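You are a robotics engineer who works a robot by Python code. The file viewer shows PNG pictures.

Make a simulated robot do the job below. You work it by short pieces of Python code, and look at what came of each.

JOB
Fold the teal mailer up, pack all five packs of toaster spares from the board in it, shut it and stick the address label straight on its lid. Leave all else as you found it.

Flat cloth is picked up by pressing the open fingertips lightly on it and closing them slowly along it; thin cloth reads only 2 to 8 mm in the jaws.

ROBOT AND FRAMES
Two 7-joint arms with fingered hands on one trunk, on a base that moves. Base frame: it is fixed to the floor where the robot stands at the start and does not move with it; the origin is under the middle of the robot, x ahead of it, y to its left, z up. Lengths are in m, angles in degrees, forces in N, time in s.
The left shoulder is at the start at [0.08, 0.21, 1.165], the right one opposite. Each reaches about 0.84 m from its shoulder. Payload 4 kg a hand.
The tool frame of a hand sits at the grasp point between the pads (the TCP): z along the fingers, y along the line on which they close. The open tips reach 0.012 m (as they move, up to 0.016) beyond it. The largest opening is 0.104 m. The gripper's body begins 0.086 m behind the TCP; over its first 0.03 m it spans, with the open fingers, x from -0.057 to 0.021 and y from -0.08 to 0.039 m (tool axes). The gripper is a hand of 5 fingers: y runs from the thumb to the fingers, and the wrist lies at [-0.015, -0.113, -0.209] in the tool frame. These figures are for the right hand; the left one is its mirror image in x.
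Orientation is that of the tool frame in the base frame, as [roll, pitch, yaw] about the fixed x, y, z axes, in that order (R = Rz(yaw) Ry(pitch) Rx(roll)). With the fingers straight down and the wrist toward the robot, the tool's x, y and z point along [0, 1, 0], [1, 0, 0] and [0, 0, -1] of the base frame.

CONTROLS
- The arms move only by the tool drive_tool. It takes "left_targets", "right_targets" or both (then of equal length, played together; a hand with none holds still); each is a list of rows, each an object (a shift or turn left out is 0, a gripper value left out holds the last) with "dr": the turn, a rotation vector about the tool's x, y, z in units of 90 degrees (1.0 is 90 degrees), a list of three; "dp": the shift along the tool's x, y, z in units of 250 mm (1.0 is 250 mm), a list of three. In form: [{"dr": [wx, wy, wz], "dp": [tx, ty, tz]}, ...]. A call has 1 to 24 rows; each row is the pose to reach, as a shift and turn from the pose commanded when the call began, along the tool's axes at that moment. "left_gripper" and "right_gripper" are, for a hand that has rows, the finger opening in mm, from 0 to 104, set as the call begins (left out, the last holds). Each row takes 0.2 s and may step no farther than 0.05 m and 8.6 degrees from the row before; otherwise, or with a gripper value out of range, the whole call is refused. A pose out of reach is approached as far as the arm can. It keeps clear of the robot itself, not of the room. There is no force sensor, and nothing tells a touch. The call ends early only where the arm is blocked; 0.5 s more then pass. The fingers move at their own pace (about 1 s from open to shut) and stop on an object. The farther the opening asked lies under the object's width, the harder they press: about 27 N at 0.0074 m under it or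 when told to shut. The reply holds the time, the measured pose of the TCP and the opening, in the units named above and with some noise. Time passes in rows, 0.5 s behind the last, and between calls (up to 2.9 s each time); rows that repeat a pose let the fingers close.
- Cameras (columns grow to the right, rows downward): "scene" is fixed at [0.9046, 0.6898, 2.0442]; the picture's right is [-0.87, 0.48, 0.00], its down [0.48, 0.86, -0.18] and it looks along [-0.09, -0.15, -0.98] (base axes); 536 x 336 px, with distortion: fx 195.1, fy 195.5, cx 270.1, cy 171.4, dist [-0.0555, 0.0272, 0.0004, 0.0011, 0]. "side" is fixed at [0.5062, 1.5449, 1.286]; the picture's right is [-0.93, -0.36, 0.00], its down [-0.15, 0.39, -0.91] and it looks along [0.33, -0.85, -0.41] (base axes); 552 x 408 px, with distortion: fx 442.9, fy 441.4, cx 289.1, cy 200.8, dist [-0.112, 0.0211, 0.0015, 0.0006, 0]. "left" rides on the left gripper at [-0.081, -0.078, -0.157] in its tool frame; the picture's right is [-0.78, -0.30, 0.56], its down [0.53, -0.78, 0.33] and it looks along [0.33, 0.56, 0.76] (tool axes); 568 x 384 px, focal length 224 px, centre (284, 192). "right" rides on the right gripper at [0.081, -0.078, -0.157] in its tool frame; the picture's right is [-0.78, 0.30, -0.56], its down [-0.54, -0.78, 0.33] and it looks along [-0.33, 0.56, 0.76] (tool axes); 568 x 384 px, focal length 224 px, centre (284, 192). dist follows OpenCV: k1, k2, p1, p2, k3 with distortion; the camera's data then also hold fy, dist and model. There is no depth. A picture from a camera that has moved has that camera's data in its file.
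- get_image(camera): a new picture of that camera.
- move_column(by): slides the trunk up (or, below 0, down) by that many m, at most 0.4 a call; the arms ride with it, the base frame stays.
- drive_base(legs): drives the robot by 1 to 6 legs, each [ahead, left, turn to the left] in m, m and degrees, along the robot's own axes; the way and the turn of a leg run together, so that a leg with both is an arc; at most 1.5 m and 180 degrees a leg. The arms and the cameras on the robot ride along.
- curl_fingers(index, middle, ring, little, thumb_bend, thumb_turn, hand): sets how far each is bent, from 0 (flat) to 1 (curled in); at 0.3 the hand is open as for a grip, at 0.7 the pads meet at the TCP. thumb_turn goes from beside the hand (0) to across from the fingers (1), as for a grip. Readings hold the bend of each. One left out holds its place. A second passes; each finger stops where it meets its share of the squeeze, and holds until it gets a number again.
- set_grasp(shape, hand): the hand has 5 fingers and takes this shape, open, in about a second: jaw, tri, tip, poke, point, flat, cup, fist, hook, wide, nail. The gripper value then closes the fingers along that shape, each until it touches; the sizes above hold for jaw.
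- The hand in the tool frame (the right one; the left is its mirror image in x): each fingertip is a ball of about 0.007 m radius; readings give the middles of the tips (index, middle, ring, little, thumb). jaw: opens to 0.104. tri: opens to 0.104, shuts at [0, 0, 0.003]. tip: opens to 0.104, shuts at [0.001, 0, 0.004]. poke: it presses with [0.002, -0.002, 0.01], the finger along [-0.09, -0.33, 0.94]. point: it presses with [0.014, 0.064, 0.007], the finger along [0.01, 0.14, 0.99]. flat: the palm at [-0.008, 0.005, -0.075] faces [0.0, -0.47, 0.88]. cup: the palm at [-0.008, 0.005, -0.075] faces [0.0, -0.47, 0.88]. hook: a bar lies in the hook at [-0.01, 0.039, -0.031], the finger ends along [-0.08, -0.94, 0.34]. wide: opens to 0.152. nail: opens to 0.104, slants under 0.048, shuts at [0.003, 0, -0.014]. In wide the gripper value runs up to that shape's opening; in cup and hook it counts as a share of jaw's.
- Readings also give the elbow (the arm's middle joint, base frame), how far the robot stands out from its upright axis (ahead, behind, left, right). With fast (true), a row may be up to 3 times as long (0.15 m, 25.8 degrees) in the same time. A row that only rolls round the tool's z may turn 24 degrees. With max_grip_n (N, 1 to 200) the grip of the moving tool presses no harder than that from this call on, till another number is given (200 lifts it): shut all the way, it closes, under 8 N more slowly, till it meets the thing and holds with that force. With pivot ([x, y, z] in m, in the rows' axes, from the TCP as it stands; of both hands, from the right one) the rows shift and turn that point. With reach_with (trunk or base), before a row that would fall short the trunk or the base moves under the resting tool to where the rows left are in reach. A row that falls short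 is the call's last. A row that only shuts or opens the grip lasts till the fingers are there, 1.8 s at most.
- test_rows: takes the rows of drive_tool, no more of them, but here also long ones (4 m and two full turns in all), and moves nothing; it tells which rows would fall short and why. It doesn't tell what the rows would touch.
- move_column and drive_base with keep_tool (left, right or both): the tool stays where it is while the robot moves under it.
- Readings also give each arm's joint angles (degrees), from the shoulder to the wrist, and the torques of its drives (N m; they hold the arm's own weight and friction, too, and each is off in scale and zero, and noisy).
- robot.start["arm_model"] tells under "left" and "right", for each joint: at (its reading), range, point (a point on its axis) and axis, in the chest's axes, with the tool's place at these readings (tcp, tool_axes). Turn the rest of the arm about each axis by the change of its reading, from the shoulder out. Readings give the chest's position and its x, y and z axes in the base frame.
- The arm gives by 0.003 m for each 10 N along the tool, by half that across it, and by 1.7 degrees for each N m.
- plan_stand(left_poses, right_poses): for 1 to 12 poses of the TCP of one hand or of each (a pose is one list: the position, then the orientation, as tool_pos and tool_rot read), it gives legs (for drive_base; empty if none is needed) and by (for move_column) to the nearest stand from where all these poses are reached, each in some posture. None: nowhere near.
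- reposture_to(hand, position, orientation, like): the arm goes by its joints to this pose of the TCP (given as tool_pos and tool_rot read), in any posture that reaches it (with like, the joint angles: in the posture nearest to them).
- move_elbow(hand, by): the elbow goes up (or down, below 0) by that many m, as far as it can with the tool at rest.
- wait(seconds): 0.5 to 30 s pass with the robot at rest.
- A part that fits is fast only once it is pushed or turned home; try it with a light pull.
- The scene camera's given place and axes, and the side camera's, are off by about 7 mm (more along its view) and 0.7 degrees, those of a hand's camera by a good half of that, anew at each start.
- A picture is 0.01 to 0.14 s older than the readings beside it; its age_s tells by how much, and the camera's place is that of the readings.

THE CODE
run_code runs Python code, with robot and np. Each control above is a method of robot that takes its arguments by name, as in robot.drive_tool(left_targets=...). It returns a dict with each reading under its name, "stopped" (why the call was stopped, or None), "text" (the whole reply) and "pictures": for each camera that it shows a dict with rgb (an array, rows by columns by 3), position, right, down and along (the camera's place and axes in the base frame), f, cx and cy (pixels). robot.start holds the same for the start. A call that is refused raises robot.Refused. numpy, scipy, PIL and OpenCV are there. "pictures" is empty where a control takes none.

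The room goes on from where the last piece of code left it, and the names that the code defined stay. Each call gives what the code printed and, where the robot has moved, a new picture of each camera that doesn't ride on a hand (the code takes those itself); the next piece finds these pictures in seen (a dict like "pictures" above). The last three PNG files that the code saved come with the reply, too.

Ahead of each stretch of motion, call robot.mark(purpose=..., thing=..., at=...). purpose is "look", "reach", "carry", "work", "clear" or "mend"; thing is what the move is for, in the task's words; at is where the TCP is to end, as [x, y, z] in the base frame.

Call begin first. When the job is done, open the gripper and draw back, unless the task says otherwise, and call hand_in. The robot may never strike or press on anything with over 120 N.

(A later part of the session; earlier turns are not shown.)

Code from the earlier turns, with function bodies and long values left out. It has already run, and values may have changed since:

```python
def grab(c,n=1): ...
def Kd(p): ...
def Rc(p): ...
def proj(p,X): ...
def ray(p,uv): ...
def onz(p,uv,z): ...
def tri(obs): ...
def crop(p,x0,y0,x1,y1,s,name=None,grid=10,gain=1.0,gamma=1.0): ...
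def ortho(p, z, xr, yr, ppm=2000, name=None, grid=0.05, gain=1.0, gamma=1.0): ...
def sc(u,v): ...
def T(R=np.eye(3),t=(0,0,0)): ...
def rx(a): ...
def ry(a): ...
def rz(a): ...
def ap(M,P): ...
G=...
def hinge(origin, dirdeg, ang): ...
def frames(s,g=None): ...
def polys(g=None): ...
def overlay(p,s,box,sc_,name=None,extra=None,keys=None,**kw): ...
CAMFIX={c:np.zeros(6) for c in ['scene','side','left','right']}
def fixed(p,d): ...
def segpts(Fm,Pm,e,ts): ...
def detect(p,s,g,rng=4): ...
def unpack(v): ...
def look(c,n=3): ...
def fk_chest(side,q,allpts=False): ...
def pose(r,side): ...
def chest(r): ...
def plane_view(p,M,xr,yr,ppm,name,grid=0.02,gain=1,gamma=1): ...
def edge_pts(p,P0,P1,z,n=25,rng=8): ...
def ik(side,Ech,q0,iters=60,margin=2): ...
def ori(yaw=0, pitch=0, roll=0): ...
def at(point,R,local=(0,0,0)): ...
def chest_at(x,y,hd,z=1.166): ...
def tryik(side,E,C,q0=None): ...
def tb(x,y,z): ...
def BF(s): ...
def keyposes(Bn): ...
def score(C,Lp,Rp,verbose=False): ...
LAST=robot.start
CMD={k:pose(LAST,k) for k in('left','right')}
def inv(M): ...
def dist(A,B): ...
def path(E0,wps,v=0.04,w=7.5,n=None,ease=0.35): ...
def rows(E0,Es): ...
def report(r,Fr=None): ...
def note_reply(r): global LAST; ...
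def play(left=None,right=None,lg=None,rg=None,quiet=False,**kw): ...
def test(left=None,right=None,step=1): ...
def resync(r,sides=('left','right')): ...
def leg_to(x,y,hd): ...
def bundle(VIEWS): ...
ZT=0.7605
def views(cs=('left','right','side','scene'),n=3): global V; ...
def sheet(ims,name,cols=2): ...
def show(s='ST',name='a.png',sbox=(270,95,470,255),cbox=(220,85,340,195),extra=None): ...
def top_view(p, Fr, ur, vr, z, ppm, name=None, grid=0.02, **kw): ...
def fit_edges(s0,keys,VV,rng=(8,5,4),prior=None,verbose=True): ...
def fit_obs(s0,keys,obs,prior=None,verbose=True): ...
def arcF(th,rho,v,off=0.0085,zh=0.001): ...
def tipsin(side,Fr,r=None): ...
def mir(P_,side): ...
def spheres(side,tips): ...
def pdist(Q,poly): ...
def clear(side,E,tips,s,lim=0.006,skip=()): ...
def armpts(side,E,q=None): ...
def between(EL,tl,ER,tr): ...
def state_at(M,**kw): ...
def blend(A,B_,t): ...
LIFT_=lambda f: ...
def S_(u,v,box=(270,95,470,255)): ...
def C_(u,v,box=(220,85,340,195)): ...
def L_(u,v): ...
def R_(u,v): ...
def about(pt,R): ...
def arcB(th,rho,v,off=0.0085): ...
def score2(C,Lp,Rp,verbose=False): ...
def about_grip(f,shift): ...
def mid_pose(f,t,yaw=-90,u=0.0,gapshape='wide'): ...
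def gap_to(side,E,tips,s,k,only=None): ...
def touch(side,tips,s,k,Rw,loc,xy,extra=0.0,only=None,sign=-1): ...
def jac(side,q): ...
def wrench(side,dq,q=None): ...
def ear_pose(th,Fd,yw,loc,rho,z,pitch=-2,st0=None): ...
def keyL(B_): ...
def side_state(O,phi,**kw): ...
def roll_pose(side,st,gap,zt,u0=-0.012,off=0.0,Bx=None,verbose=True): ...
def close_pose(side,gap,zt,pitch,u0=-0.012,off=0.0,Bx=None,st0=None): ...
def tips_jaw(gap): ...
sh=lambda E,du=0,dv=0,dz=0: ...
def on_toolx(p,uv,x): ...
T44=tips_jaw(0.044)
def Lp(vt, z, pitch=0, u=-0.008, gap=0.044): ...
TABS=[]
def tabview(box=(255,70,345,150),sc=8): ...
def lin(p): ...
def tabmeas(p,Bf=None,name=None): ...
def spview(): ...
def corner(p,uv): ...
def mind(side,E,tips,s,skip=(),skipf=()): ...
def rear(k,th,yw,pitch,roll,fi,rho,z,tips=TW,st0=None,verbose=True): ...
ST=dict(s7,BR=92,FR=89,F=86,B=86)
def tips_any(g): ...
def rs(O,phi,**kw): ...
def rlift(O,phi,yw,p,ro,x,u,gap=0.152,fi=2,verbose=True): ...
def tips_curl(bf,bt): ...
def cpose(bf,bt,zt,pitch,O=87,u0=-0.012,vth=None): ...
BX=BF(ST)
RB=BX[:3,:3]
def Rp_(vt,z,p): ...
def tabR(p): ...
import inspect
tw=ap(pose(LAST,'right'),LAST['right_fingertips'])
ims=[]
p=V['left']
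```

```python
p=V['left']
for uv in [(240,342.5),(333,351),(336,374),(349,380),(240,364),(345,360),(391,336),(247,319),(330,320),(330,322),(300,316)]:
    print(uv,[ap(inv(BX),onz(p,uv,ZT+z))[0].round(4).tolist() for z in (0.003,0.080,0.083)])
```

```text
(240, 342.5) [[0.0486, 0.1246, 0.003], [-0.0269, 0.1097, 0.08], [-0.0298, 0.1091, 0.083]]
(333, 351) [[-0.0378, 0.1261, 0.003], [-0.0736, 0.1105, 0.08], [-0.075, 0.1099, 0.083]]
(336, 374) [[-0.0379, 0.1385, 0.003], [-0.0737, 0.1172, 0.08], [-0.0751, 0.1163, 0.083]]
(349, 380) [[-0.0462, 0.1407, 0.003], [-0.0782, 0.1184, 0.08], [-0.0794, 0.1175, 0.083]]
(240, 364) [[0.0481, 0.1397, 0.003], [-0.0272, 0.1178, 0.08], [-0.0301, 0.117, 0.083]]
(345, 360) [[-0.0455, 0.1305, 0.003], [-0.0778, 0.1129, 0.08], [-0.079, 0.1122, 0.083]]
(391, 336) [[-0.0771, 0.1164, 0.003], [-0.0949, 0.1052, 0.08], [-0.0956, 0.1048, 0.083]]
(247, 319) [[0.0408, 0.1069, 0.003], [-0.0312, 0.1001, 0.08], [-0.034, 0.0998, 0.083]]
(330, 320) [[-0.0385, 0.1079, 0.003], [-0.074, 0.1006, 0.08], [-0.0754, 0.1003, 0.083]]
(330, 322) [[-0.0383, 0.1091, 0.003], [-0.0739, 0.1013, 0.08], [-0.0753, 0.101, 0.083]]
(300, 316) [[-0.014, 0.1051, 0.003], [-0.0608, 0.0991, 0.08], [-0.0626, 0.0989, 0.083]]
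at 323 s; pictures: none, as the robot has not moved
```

```python
d=RB@np.array([-0.001,-0.0047,0]); ST['x']+=d[0]; ST['y']+=d[1]; BX=BX.copy(); BX[:3,3]+=d
G['sp']=0.0058
s=dict(ST,OR=89,SR=92,IR=76)
for z in (0.016,0.018):
  for pit in (0,6):
    E=BX@T(ori(90,pit),(-0.010,-0.1165,z))
    print(z,pit,ap(inv(BX)@E,T44).round(3)[[0,1,2,4]].tolist(),clear('right',E,T44,s,0.008))
    print('   shut',clear('right',E,tips_jaw(0.010),dict(ST,OR=90,SR=90,IR=90),0.008))
print(ap(inv(BX),CMD['right'][:3,3]))
```

```text
0.016 0 [[-0.016, -0.088, 0.012], [0.001, -0.088, 0.012], [0.017, -0.087, 0.016], [-0.01, -0.146, 0.013]] base/middleT:2 base/indexT:2 table/middleT:5 table/indexT:5 IR/middleT:5 IR/indexT:5 table/thumbT:5
   shut OR/thumbT:-1 FR/thumbT:-1 OR/thumb:1 FR/thumb:1 base/middleT:2 base/indexT:2 IR/indexT:3
0.016 6 [[-0.016, -0.087, 0.015], [0.001, -0.087, 0.015], [0.017, -0.087, 0.019], [-0.01, -0.146, 0.01]] table/thumbT:2 base/middleT:5 base/indexT:5 IR/middleT:6 IR/indexT:6 IR/little1:6 SR/little1:6
   shut OR/thumbT:-2 FR/thumbT:-1 OR/thumb:1 FR/thumb:2 SR/little1:2 IR/little1:2 IR/indexT:3
0.018 0 [[-0.016, -0.088, 0.014], [0.001, -0.088, 0.014], [0.017, -0.087, 0.018], [-0.01, -0.146, 0.015]] base/middleT:4 base/indexT:4 IR/middleT:5 IR/indexT:5 table/middleT:7 table/indexT:7 IR/ringT:7
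   shut OR/thumbT:-1 FR/thumbT:-1 OR/thumb:1 FR/thumb:1 IR/indexT:3 IR/middleT:3 IR/ringT:4
0.018 6 [[-0.016, -0.087, 0.017], [0.001, -0.087, 0.017], [0.017, -0.087, 0.021], [-0.01, -0.146, 0.012]] table/thumbT:4 IR/middleT:6 IR/indexT:6 base/middleT:7 SR/little1:7 IR/little1:7 base/indexT:7
   shut OR/thumbT:-2 FR/thumbT:-1 OR/thumb:1 FR/thumb:2 SR/little1:3 IR/little1:3 IR/indexT:3
[[-0.0113 -0.1122  0.0342]]
at 323 s; pictures: none, as the robot has not moved
```

```python
E=BX@T(ori(90,3),(-0.010,-0.1165,0.019))
robot.mark(purpose='work',thing='teal mailer (right inner wall)',at=E[:3,3].tolist())
E0=CMD['right']; Em=sh(E0,0,0.003,0)
r=play(right=[blend(E0,Em,1)]+path(Em,[E],v=0.005),rg=42)
print(r['right_shape'],tipsin('right',BX).round(4))
r=play(right=[E],rg=0)
print(r['right_shape'],r['right_bend'],tipsin('right',BX).round(4))
views(('left','right'),6)
sheet([crop(V['left'],200,0,380,160,4.5,grid=20,gain=1.8),crop(V['right'],170,120,370,300,4.0,grid=20,gain=1.1)],'a.png')
```

```text
reply: ["right joints allow a turn about the tool's z of: [220.0, -130.0]"]
left pos [-0.0104  0.0457  0.0124] lag mm [ 1.9 -1.9 11.9] deg 1.1 gap 0.0959 q [14, 26, -10, 61, 42, -90, -96] tq [-0.02, 1.86, -0.01, -0.56, -2.37, 0.78, -0.31]
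right pos [-0.0103 -0.1158  0.0196] lag mm [-0.3  0.7  0.6] deg 0.1 gap 0.0442 q [-36, 13, 27, 79, 31, -74, -69] tq [0.3, 7.97, -0.06, 6.68, 0.57, 0.32, 0.13]
t 324.3 stopped None
wide [[-0.0163 -0.0876  0.0172]
 [ 0.001  -0.0867  0.0173]
 [ 0.0169 -0.0871  0.021 ]
 [ 0.0322 -0.085   0.0328]
 [-0.0106 -0.1447  0.0154]]
reply: ["right joints allow a turn about the tool's z of: [220.0, -130.0]"]
left pos [-0.0108  0.0445  0.0118] lag mm [ 1.6 -3.1 11.3] deg 1.1 gap 0.0948 q [14, 26, -10, 61, 42, -90, -96] tq [-0.09, 2.37, 0.32, -0.78, -2.14, 0.78, -0.4]
right pos [-0.0097 -0.1209  0.0159] lag mm [ 0.3 -4.4 -3.1] deg 0.3 gap 0.0258 q [-36, 12, 27, 79, 31, -74, -69] tq [-2.0, 11.19, -1.55, 8.81, 2.76, 1.34, 0.27]
t 326.4 stopped None
wide [0.61, 0.6, 0.6, 0.58, 0.64, 1.0] [[-0.0154 -0.1004  0.0139]
 [ 0.0016 -0.0995  0.0147]
 [ 0.0177 -0.1     0.0183]
 [ 0.0321 -0.0961  0.0289]
 [-0.0096 -0.1311  0.0141]]
at 327 s; pictures: scene, side, a.png
```

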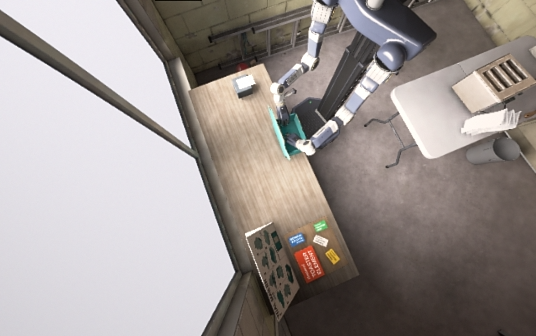

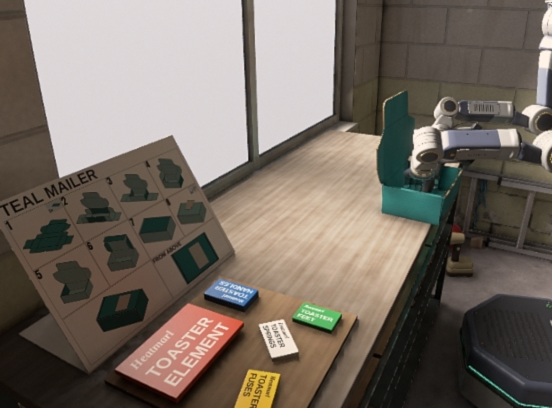

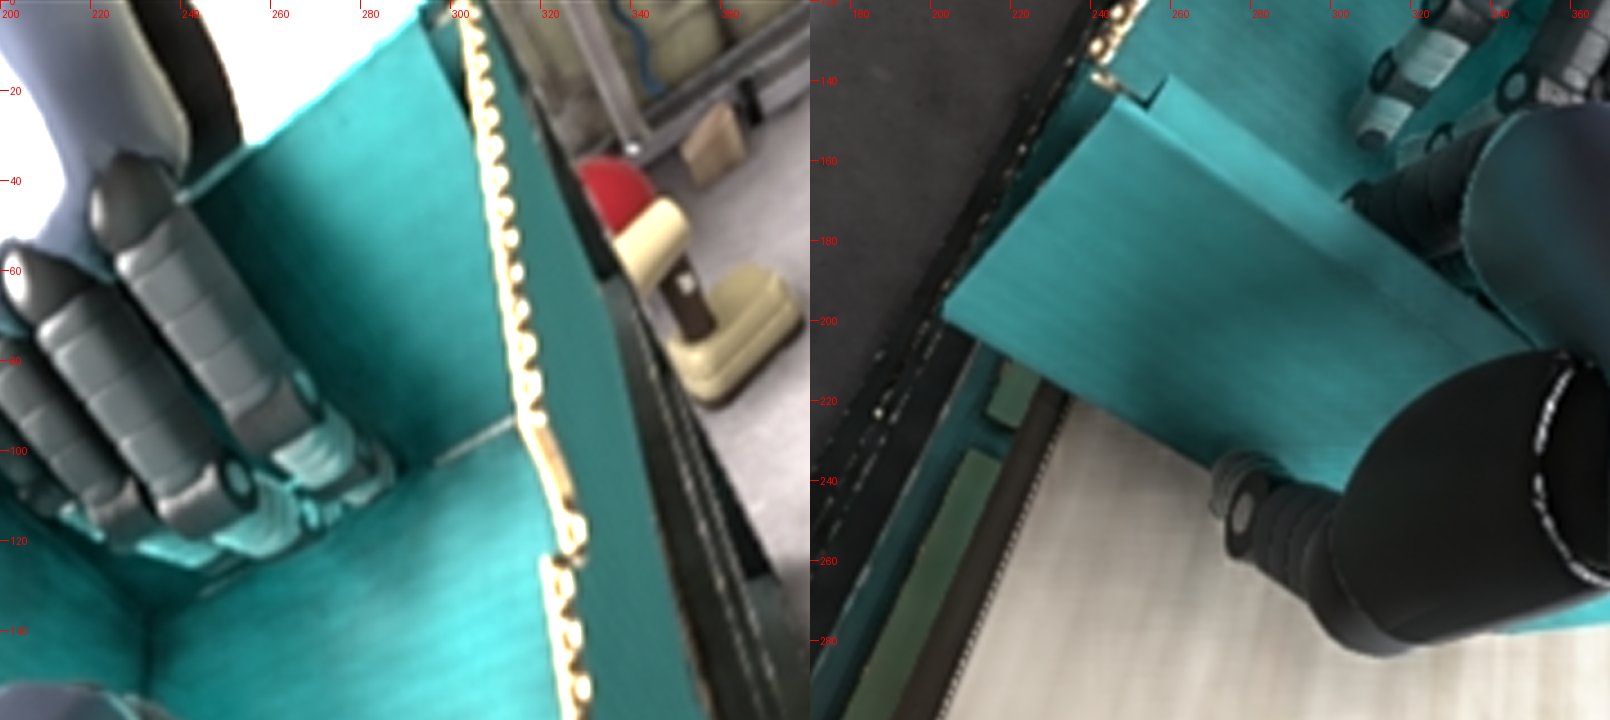

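```python
r=robot.get_image(camera='left'); print([k for k in r.keys()])
try:
    print(r['right_finger_gap'],r['right_bend'],r['right_fingertips']); report(r,BX)
except Exception as e: print(e)
V['right']=look('right',8); V['left']=look('left',10); p=V['left']
sheet([crop(V['right'],225,120,295,190,12,grid=10,gain=1.1),crop(V['left'],255,0,325,70,12,grid=10,gain=1.1),crop(V['left'],215,95,285,165,12,grid=10,gain=2.6),crop(V['left'],265,65,335,135,12,grid=10,gain=2.0)],'a.png')
crop(p,200,290,320,384,7,'b.png',grid=10,gain=3.5)
```

```text
['stopped', 'text', 'taken', 'pictures']
'right_finger_gap'
at 327 s; pictures: a.png, b.png
```

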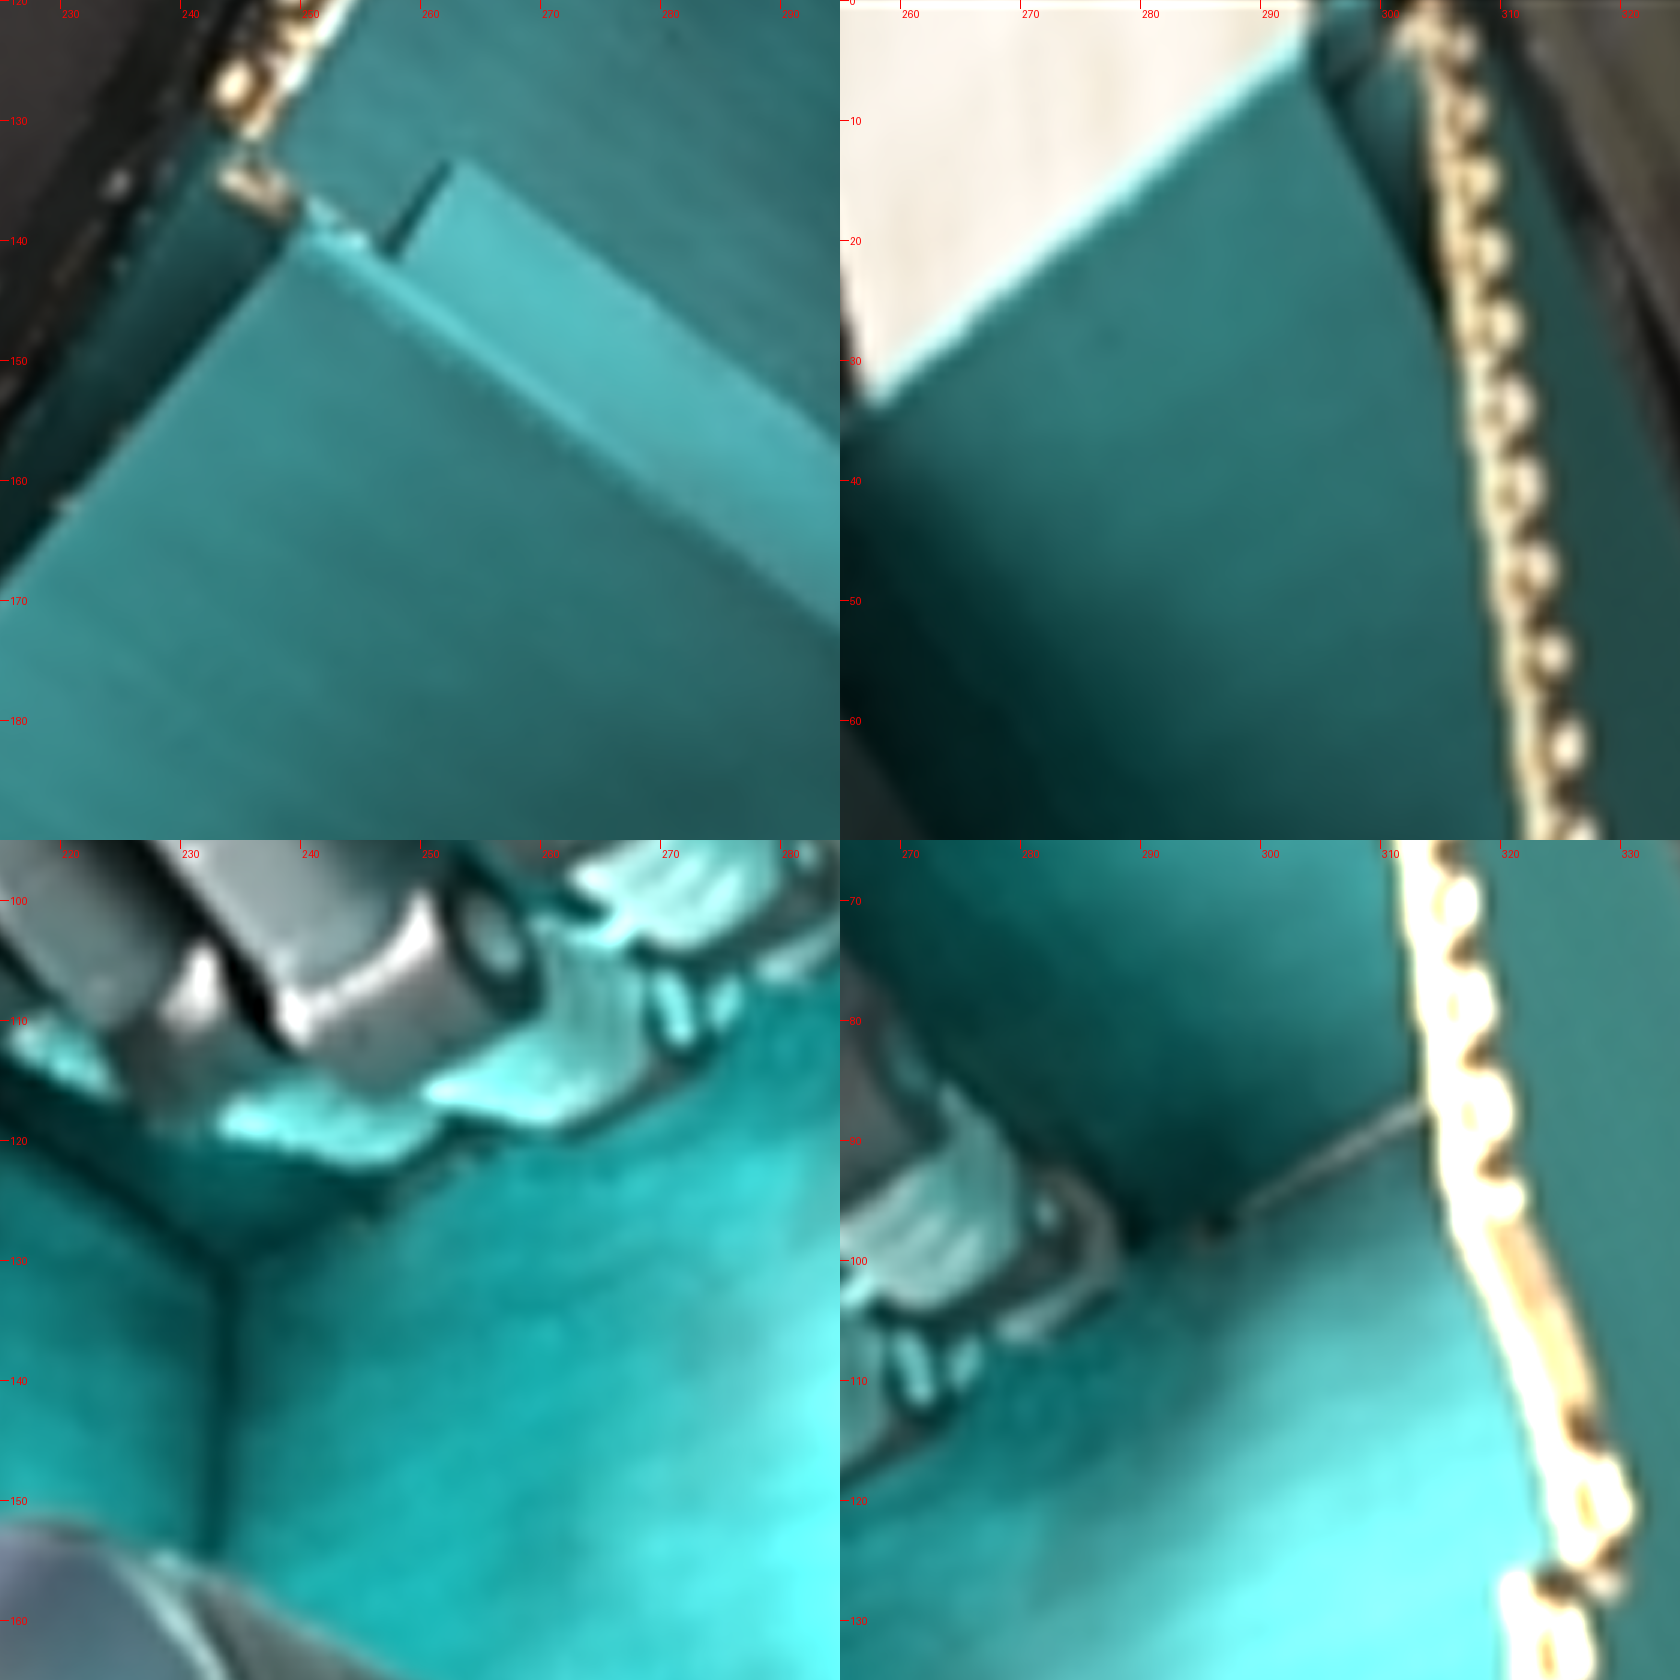

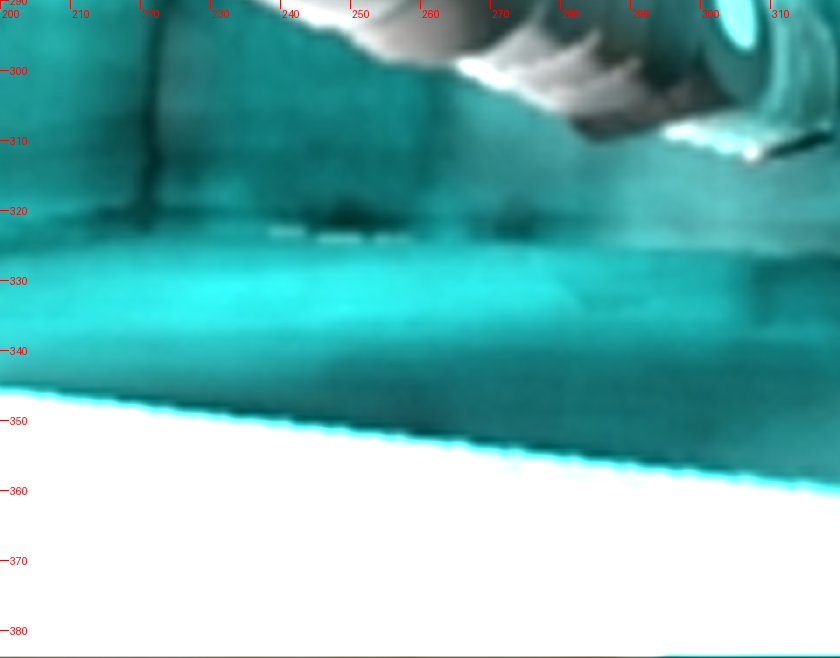

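```python
TR0=tabR(V['left']); Vp=V['left']
E=BX@T(ori(90,3),(-0.010,-0.1165,0.0105))
robot.mark(purpose='work',thing='teal mailer (right inner wall)',at=E[:3,3].tolist())
r=play(right=path(CMD['right'],[E],v=0.003))
print(r['right_shape'],r['right_bend'],tipsin('right',BX).round(4))
V['right']=look('right',8); V['left']=look('left',10); p=V['left']
sheet([crop(V['right'],225,115,295,185,12,grid=10,gain=1.1),crop(V['left'],255,0,325,70,12,grid=10,gain=1.1),crop(V['left'],215,95,285,165,12,grid=10,gain=2.6),crop(V['left'],265,65,335,135,12,grid=10,gain=2.0)],'a.png')
```

```text
reply: ["right joints allow a turn about the tool's z of: [220.0, -130.0]"]
left pos [-0.0098  0.0476  0.0123] lag mm [ 2.5 -0.  11.8] deg 1.5 gap 0.0921 q [14, 26, -9, 61, 42, -90, -97] tq [-2.6, 1.2, -1.09, -0.7, -1.23, -0.11, -0.19]
right pos [-0.0089 -0.1208  0.0143] lag mm [ 1.1 -4.3  3.8] deg 0.2 gap 0.0167 q [-35, 12, 27, 79, 31, -74, -70] tq [-3.49, 9.08, -2.48, 3.5, 2.06, 2.01, 0.21]
t 328.3 stopped None
wide [0.67, 0.66, 0.66, 0.64, 0.68, 1.0] [[-0.015  -0.108   0.013 ]
 [ 0.0014 -0.1067  0.0141]
 [ 0.0179 -0.1072  0.0165]
 [ 0.0333 -0.1037  0.0289]
 [-0.009  -0.1257  0.0143]]
at 328 s; pictures: scene, side, a.png
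```

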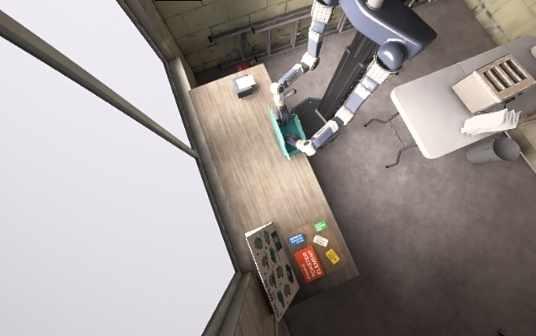

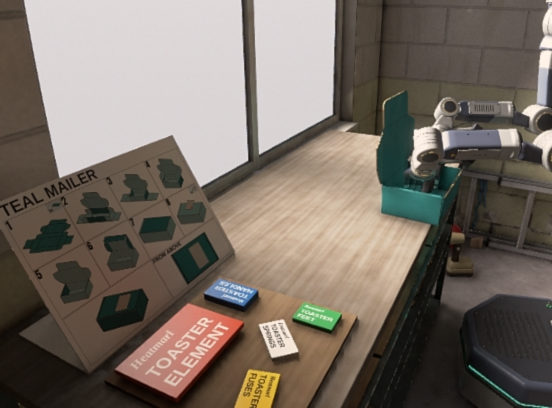

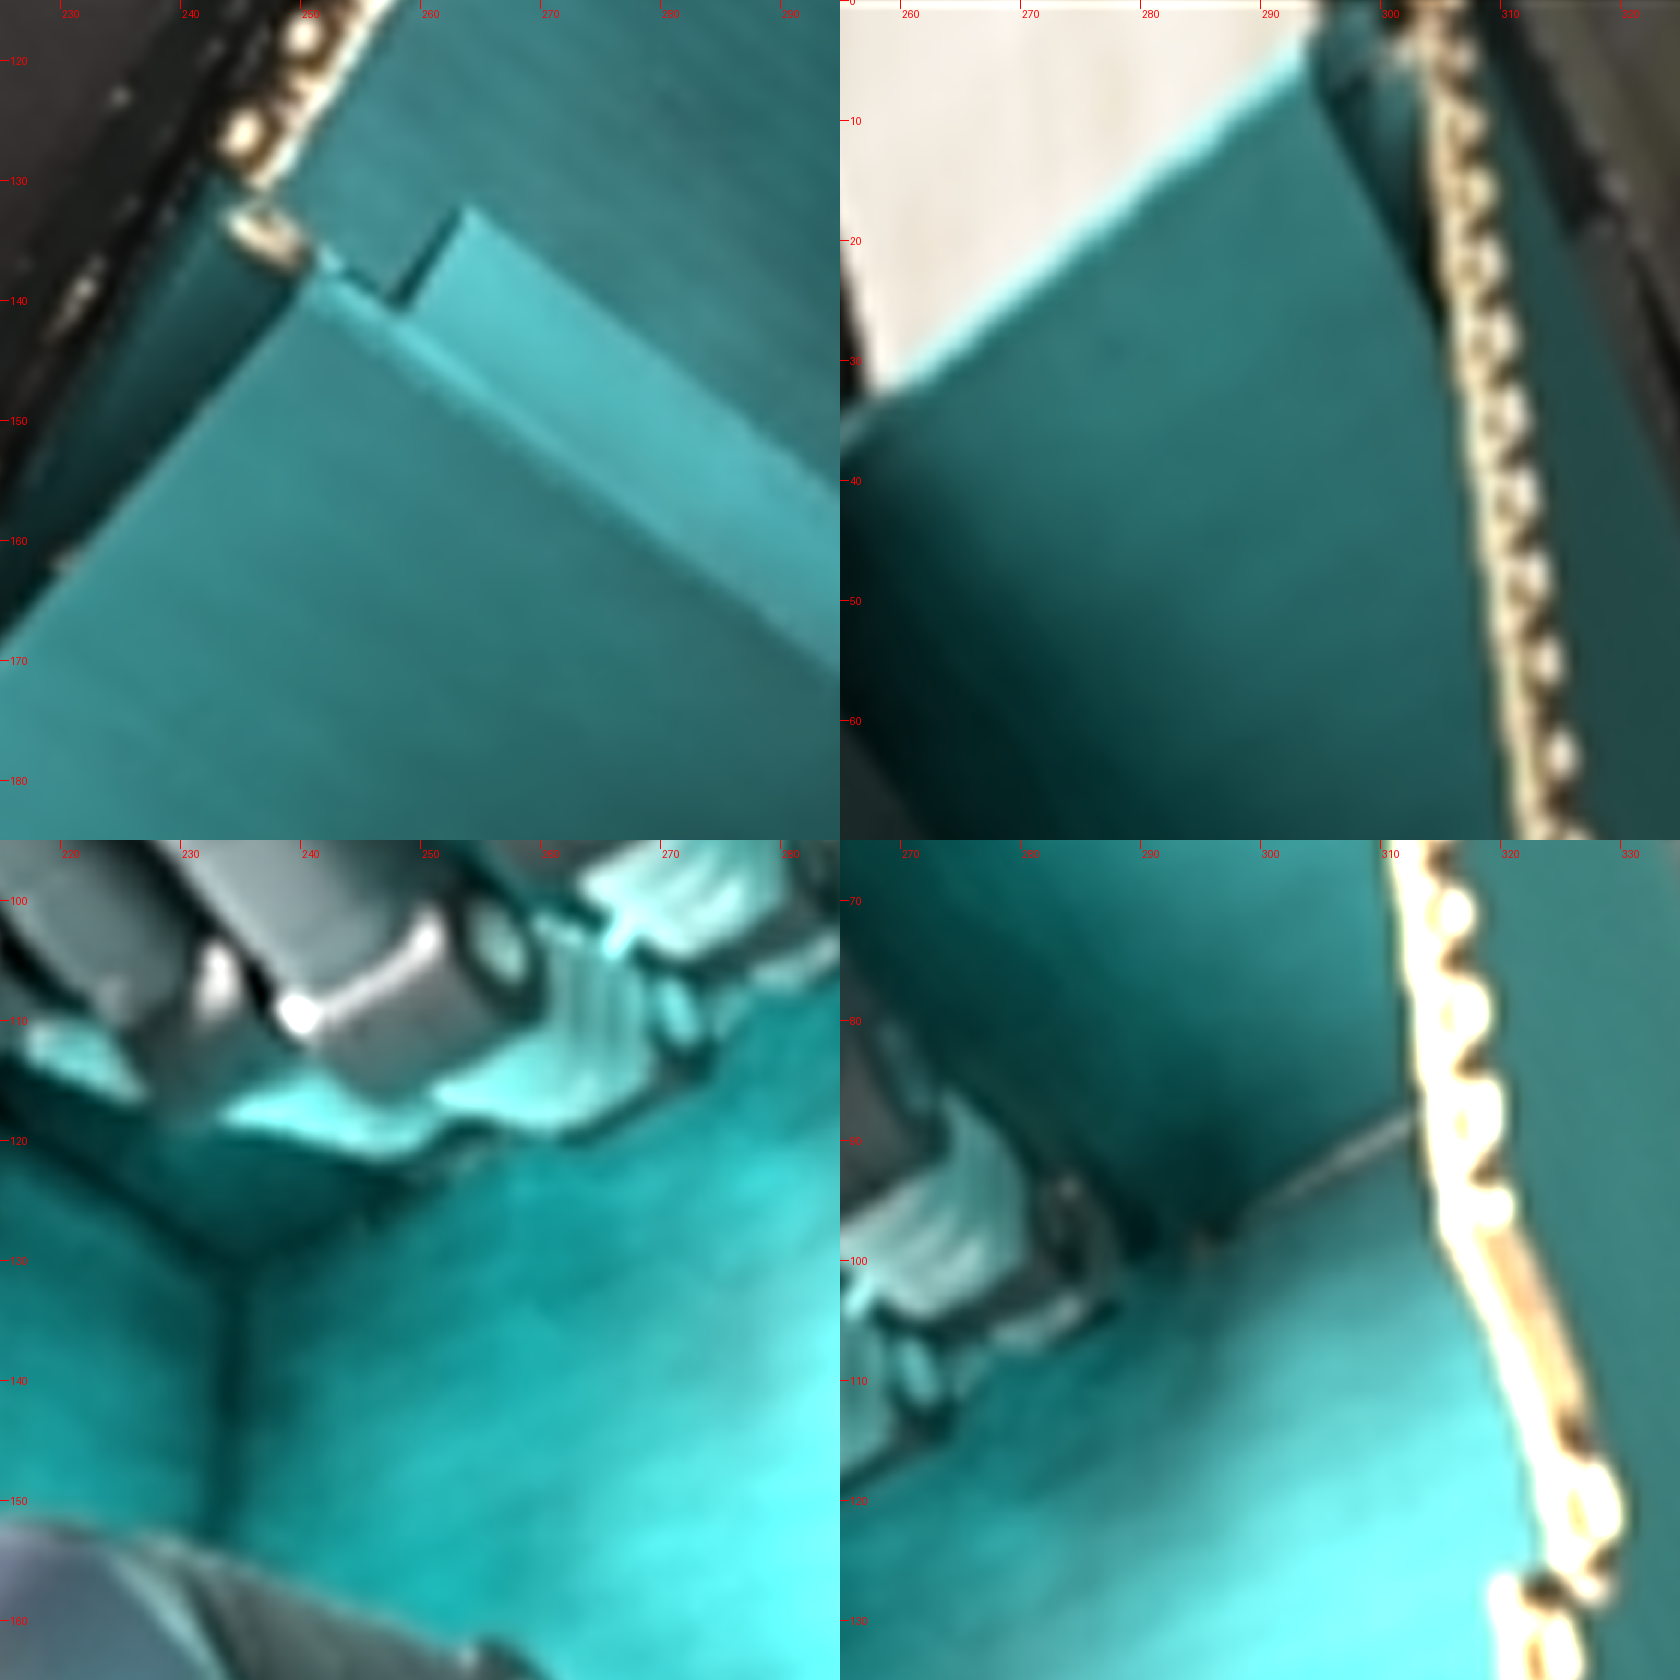

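```python
E=BX@T(ori(90,3),(-0.009,-0.1195,0.008))
robot.mark(purpose='work',thing='teal mailer (right inner wall)',at=E[:3,3].tolist())
r=play(right=path(CMD['right'],[E],n=5),max_grip_n=10)
print(r['right_shape'],r['right_bend'],tipsin('right',BX).round(4))
V['right']=look('right',8); V['left']=look('left',10); p=V['left']
sheet([crop(V['right'],225,115,295,185,12,grid=10,gain=1.1),crop(V['left'],255,0,325,70,12,grid=10,gain=1.1),crop(V['left'],215,95,285,165,12,grid=10,gain=2.6),crop(V['left'],265,65,335,135,12,grid=10,gain=2.0)],'a.png')
```

```text
reply: ["right joints allow a turn about the tool's z of: [220.0, -130.0]"]
left pos [-0.0096  0.0473  0.0118] lag mm [ 2.7 -0.3 11.3] deg 1.6 gap 0.0944 q [14, 26, -9, 61, 42, -90, -97] tq [-1.25, 1.32, -0.29, -0.25, -1.72, 0.09, -0.17]
right pos [-0.009  -0.1219  0.0122] lag mm [ 0.  -2.4  4.2] deg 0.3 gap 0.0171 q [-35, 12, 27, 78, 32, -74, -71] tq [-1.28, 6.55, -0.73, 3.53, 0.62, 1.13, 0.05]
t 329.8 stopped None
wide [0.65, 0.63, 0.64, 0.64, 0.76, 1.0] [[-0.0134 -0.1066  0.0098]
 [ 0.0023 -0.1047  0.0109]
 [ 0.018  -0.1065  0.0134]
 [ 0.0333 -0.1041  0.0255]
 [-0.0085 -0.1281  0.0114]]
at 330 s; pictures: scene, side, a.png
```

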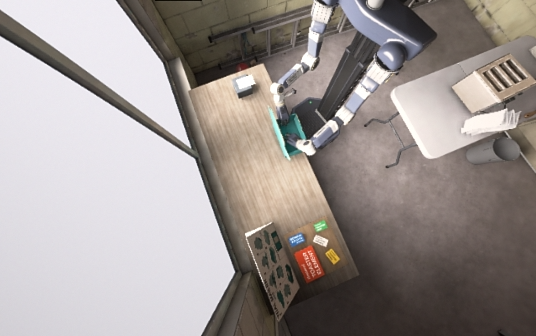

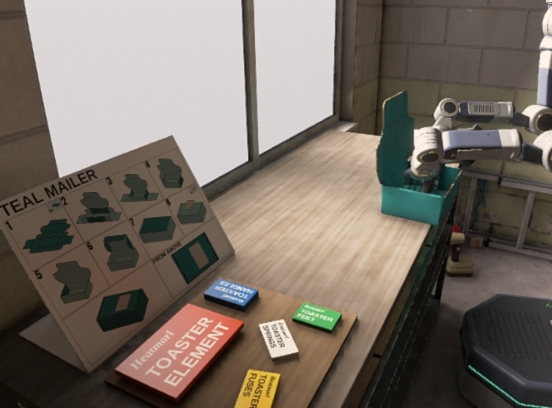

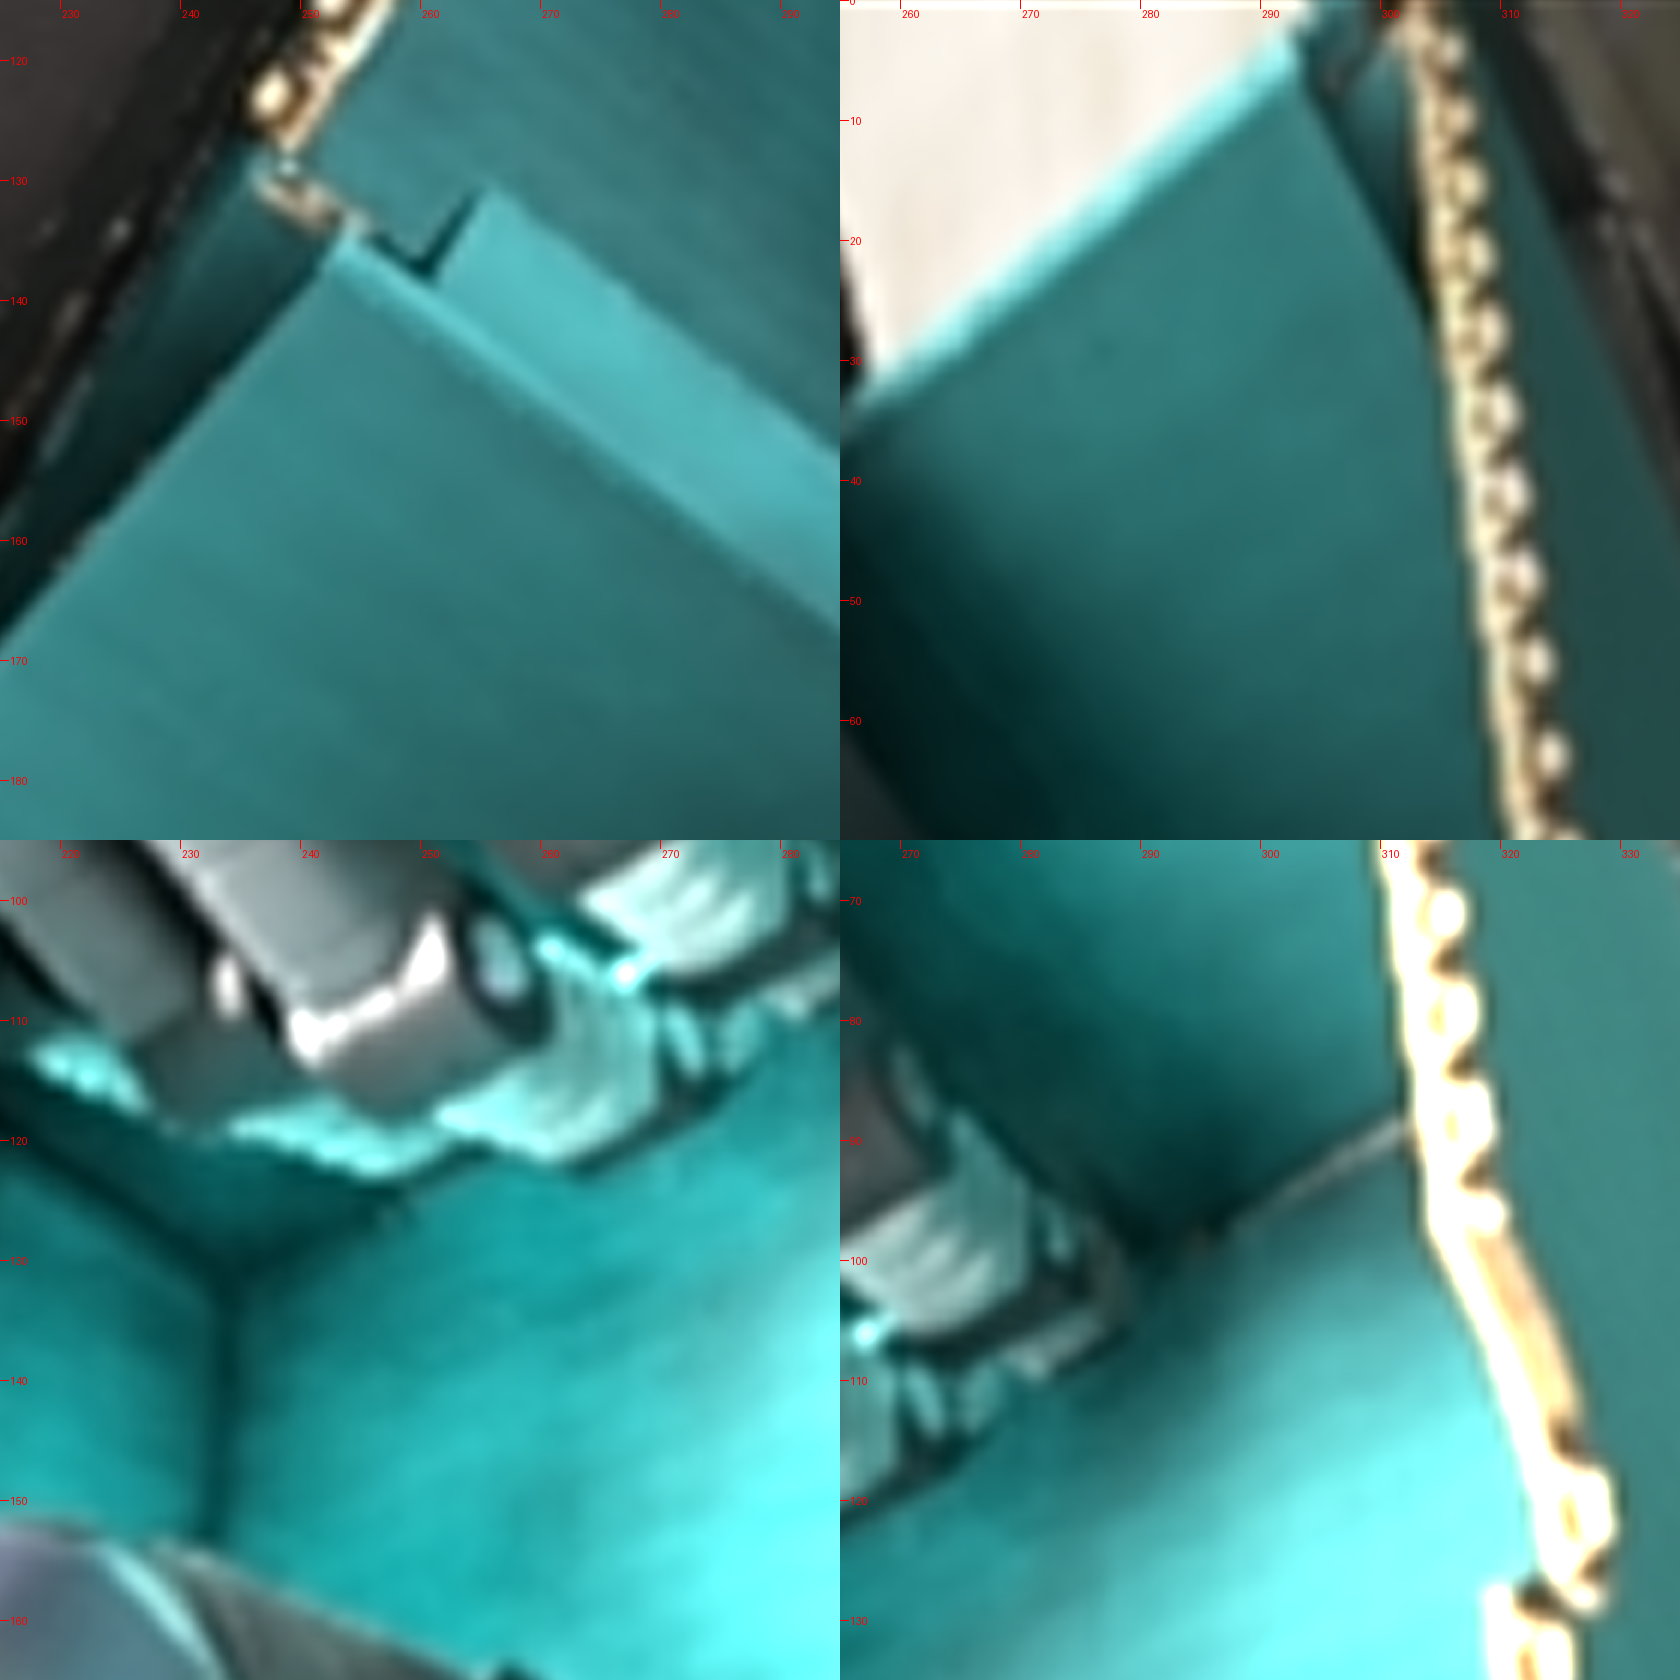

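```python
E=BX@T(ori(90,3),(-0.009,-0.1175,0.0135))
robot.mark(purpose='clear',thing='teal mailer (right inner wall)',at=E[:3,3].tolist())
E0=CMD['right']
r=play(right=[blend(E0,E,t) for t in (0.3,0.6,0.85,1)],rg=27,max_grip_n=200)
print(r['right_shape'],r['right_bend'],tipsin('right',BX).round(4))
V['right']=look('right',8); V['left']=look('left',10); p=V['left']
sheet([crop(V['right'],225,115,295,185,12,grid=10,gain=1.1),crop(V['left'],255,0,325,70,12,grid=10,gain=1.1),crop(V['left'],215,95,285,165,12,grid=10,gain=2.6),crop(V['left'],265,65,335,135,12,grid=10,gain=2.0)],'a.png')
```

```text
reply: ["right joints allow a turn about the tool's z of: [220.0, -130.0]"]
left pos [-0.0093  0.0475  0.0118] lag mm [ 3.  -0.1 11.3] deg 1.4 gap 0.0906 q [14, 26, -10, 61, 42, -90, -96] tq [-0.96, 1.24, -0.19, -0.76, -1.83, 0.39, -0.26]
right pos [-0.0099 -0.1181  0.0138] lag mm [-0.9 -0.6  0.3] deg 0.2 gap 0.0223 q [-36, 12, 27, 79, 31, -74, -70] tq [-0.28, 8.8, -0.12, 7.81, 0.93, 0.39, 0.23]
t 331.7 stopped None
wide [0.64, 0.63, 0.61, 0.6, 0.64, 1.0] [[-0.015  -0.102   0.0113]
 [ 0.0001 -0.1005  0.0136]
 [ 0.017  -0.0983  0.0145]
 [ 0.0327 -0.0957  0.0277]
 [-0.0105 -0.1296  0.0121]]
at 332 s; pictures: scene, side, a.png
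```

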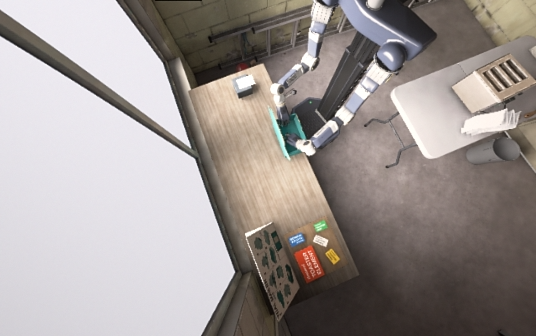

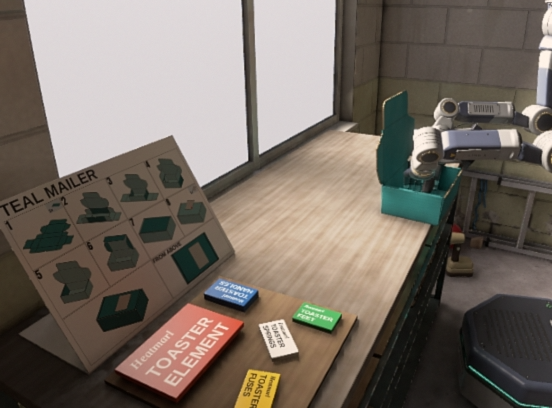

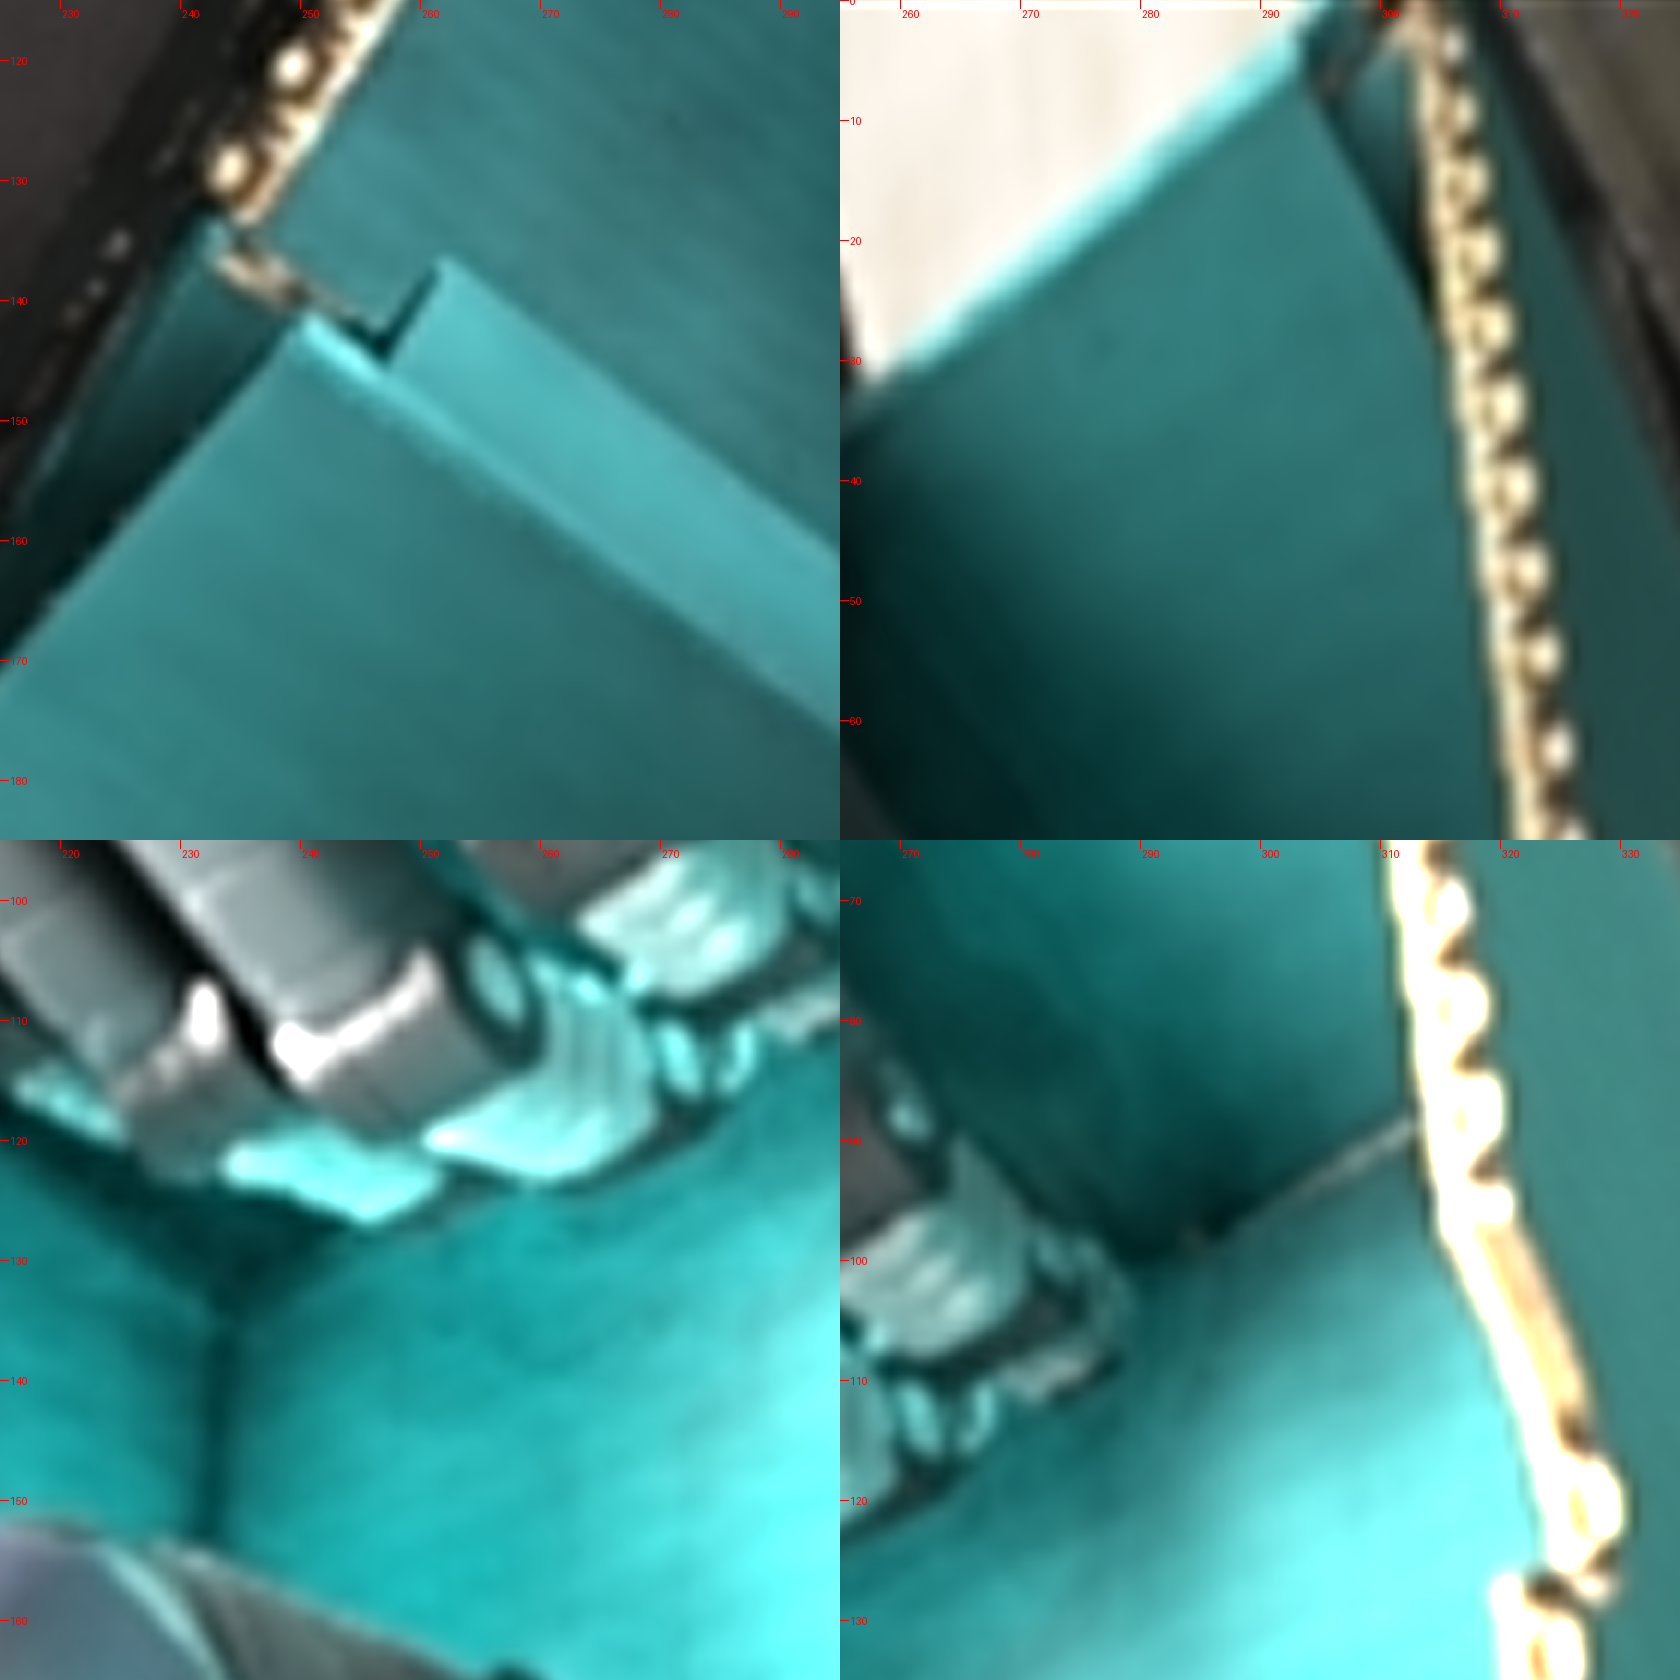

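```python
V['right']=look('right',8); V['left']=look('left',8)
s=dict(ST,OR=90,SR=90,IR=90)
sheet([overlay(V['right'],s,(180,110,320,250),6,grid=10,gain=1.1),overlay(V['left'],s,(270,270,410,384),6,grid=10,gain=1.5)],'a.png')
pr_=V['right']; p=V['left']
for uv in [(249.5,142),(257,146),(262,136.5),(295,161),(295,176)]:
    print('R',uv,[ap(inv(BX),onz(pr_,uv,ZT+z))[0].round(4).tolist() for z in (0.080,0.082)])
```

```text
R (249.5, 142) [[-0.0768, -0.1193, 0.08], [-0.0771, -0.1213, 0.082]]
R (257, 146) [[-0.0725, -0.1185, 0.08], [-0.0729, -0.1204, 0.082]]
R (262, 136.5) [[-0.0724, -0.1104, 0.08], [-0.0728, -0.1126, 0.082]]
R (295, 161) [[-0.0491, -0.1102, 0.08], [-0.0501, -0.1124, 0.082]]
R (295, 176) [[-0.0462, -0.12, 0.08], [-0.0472, -0.1219, 0.082]]
at 332 s; pictures: a.png
```

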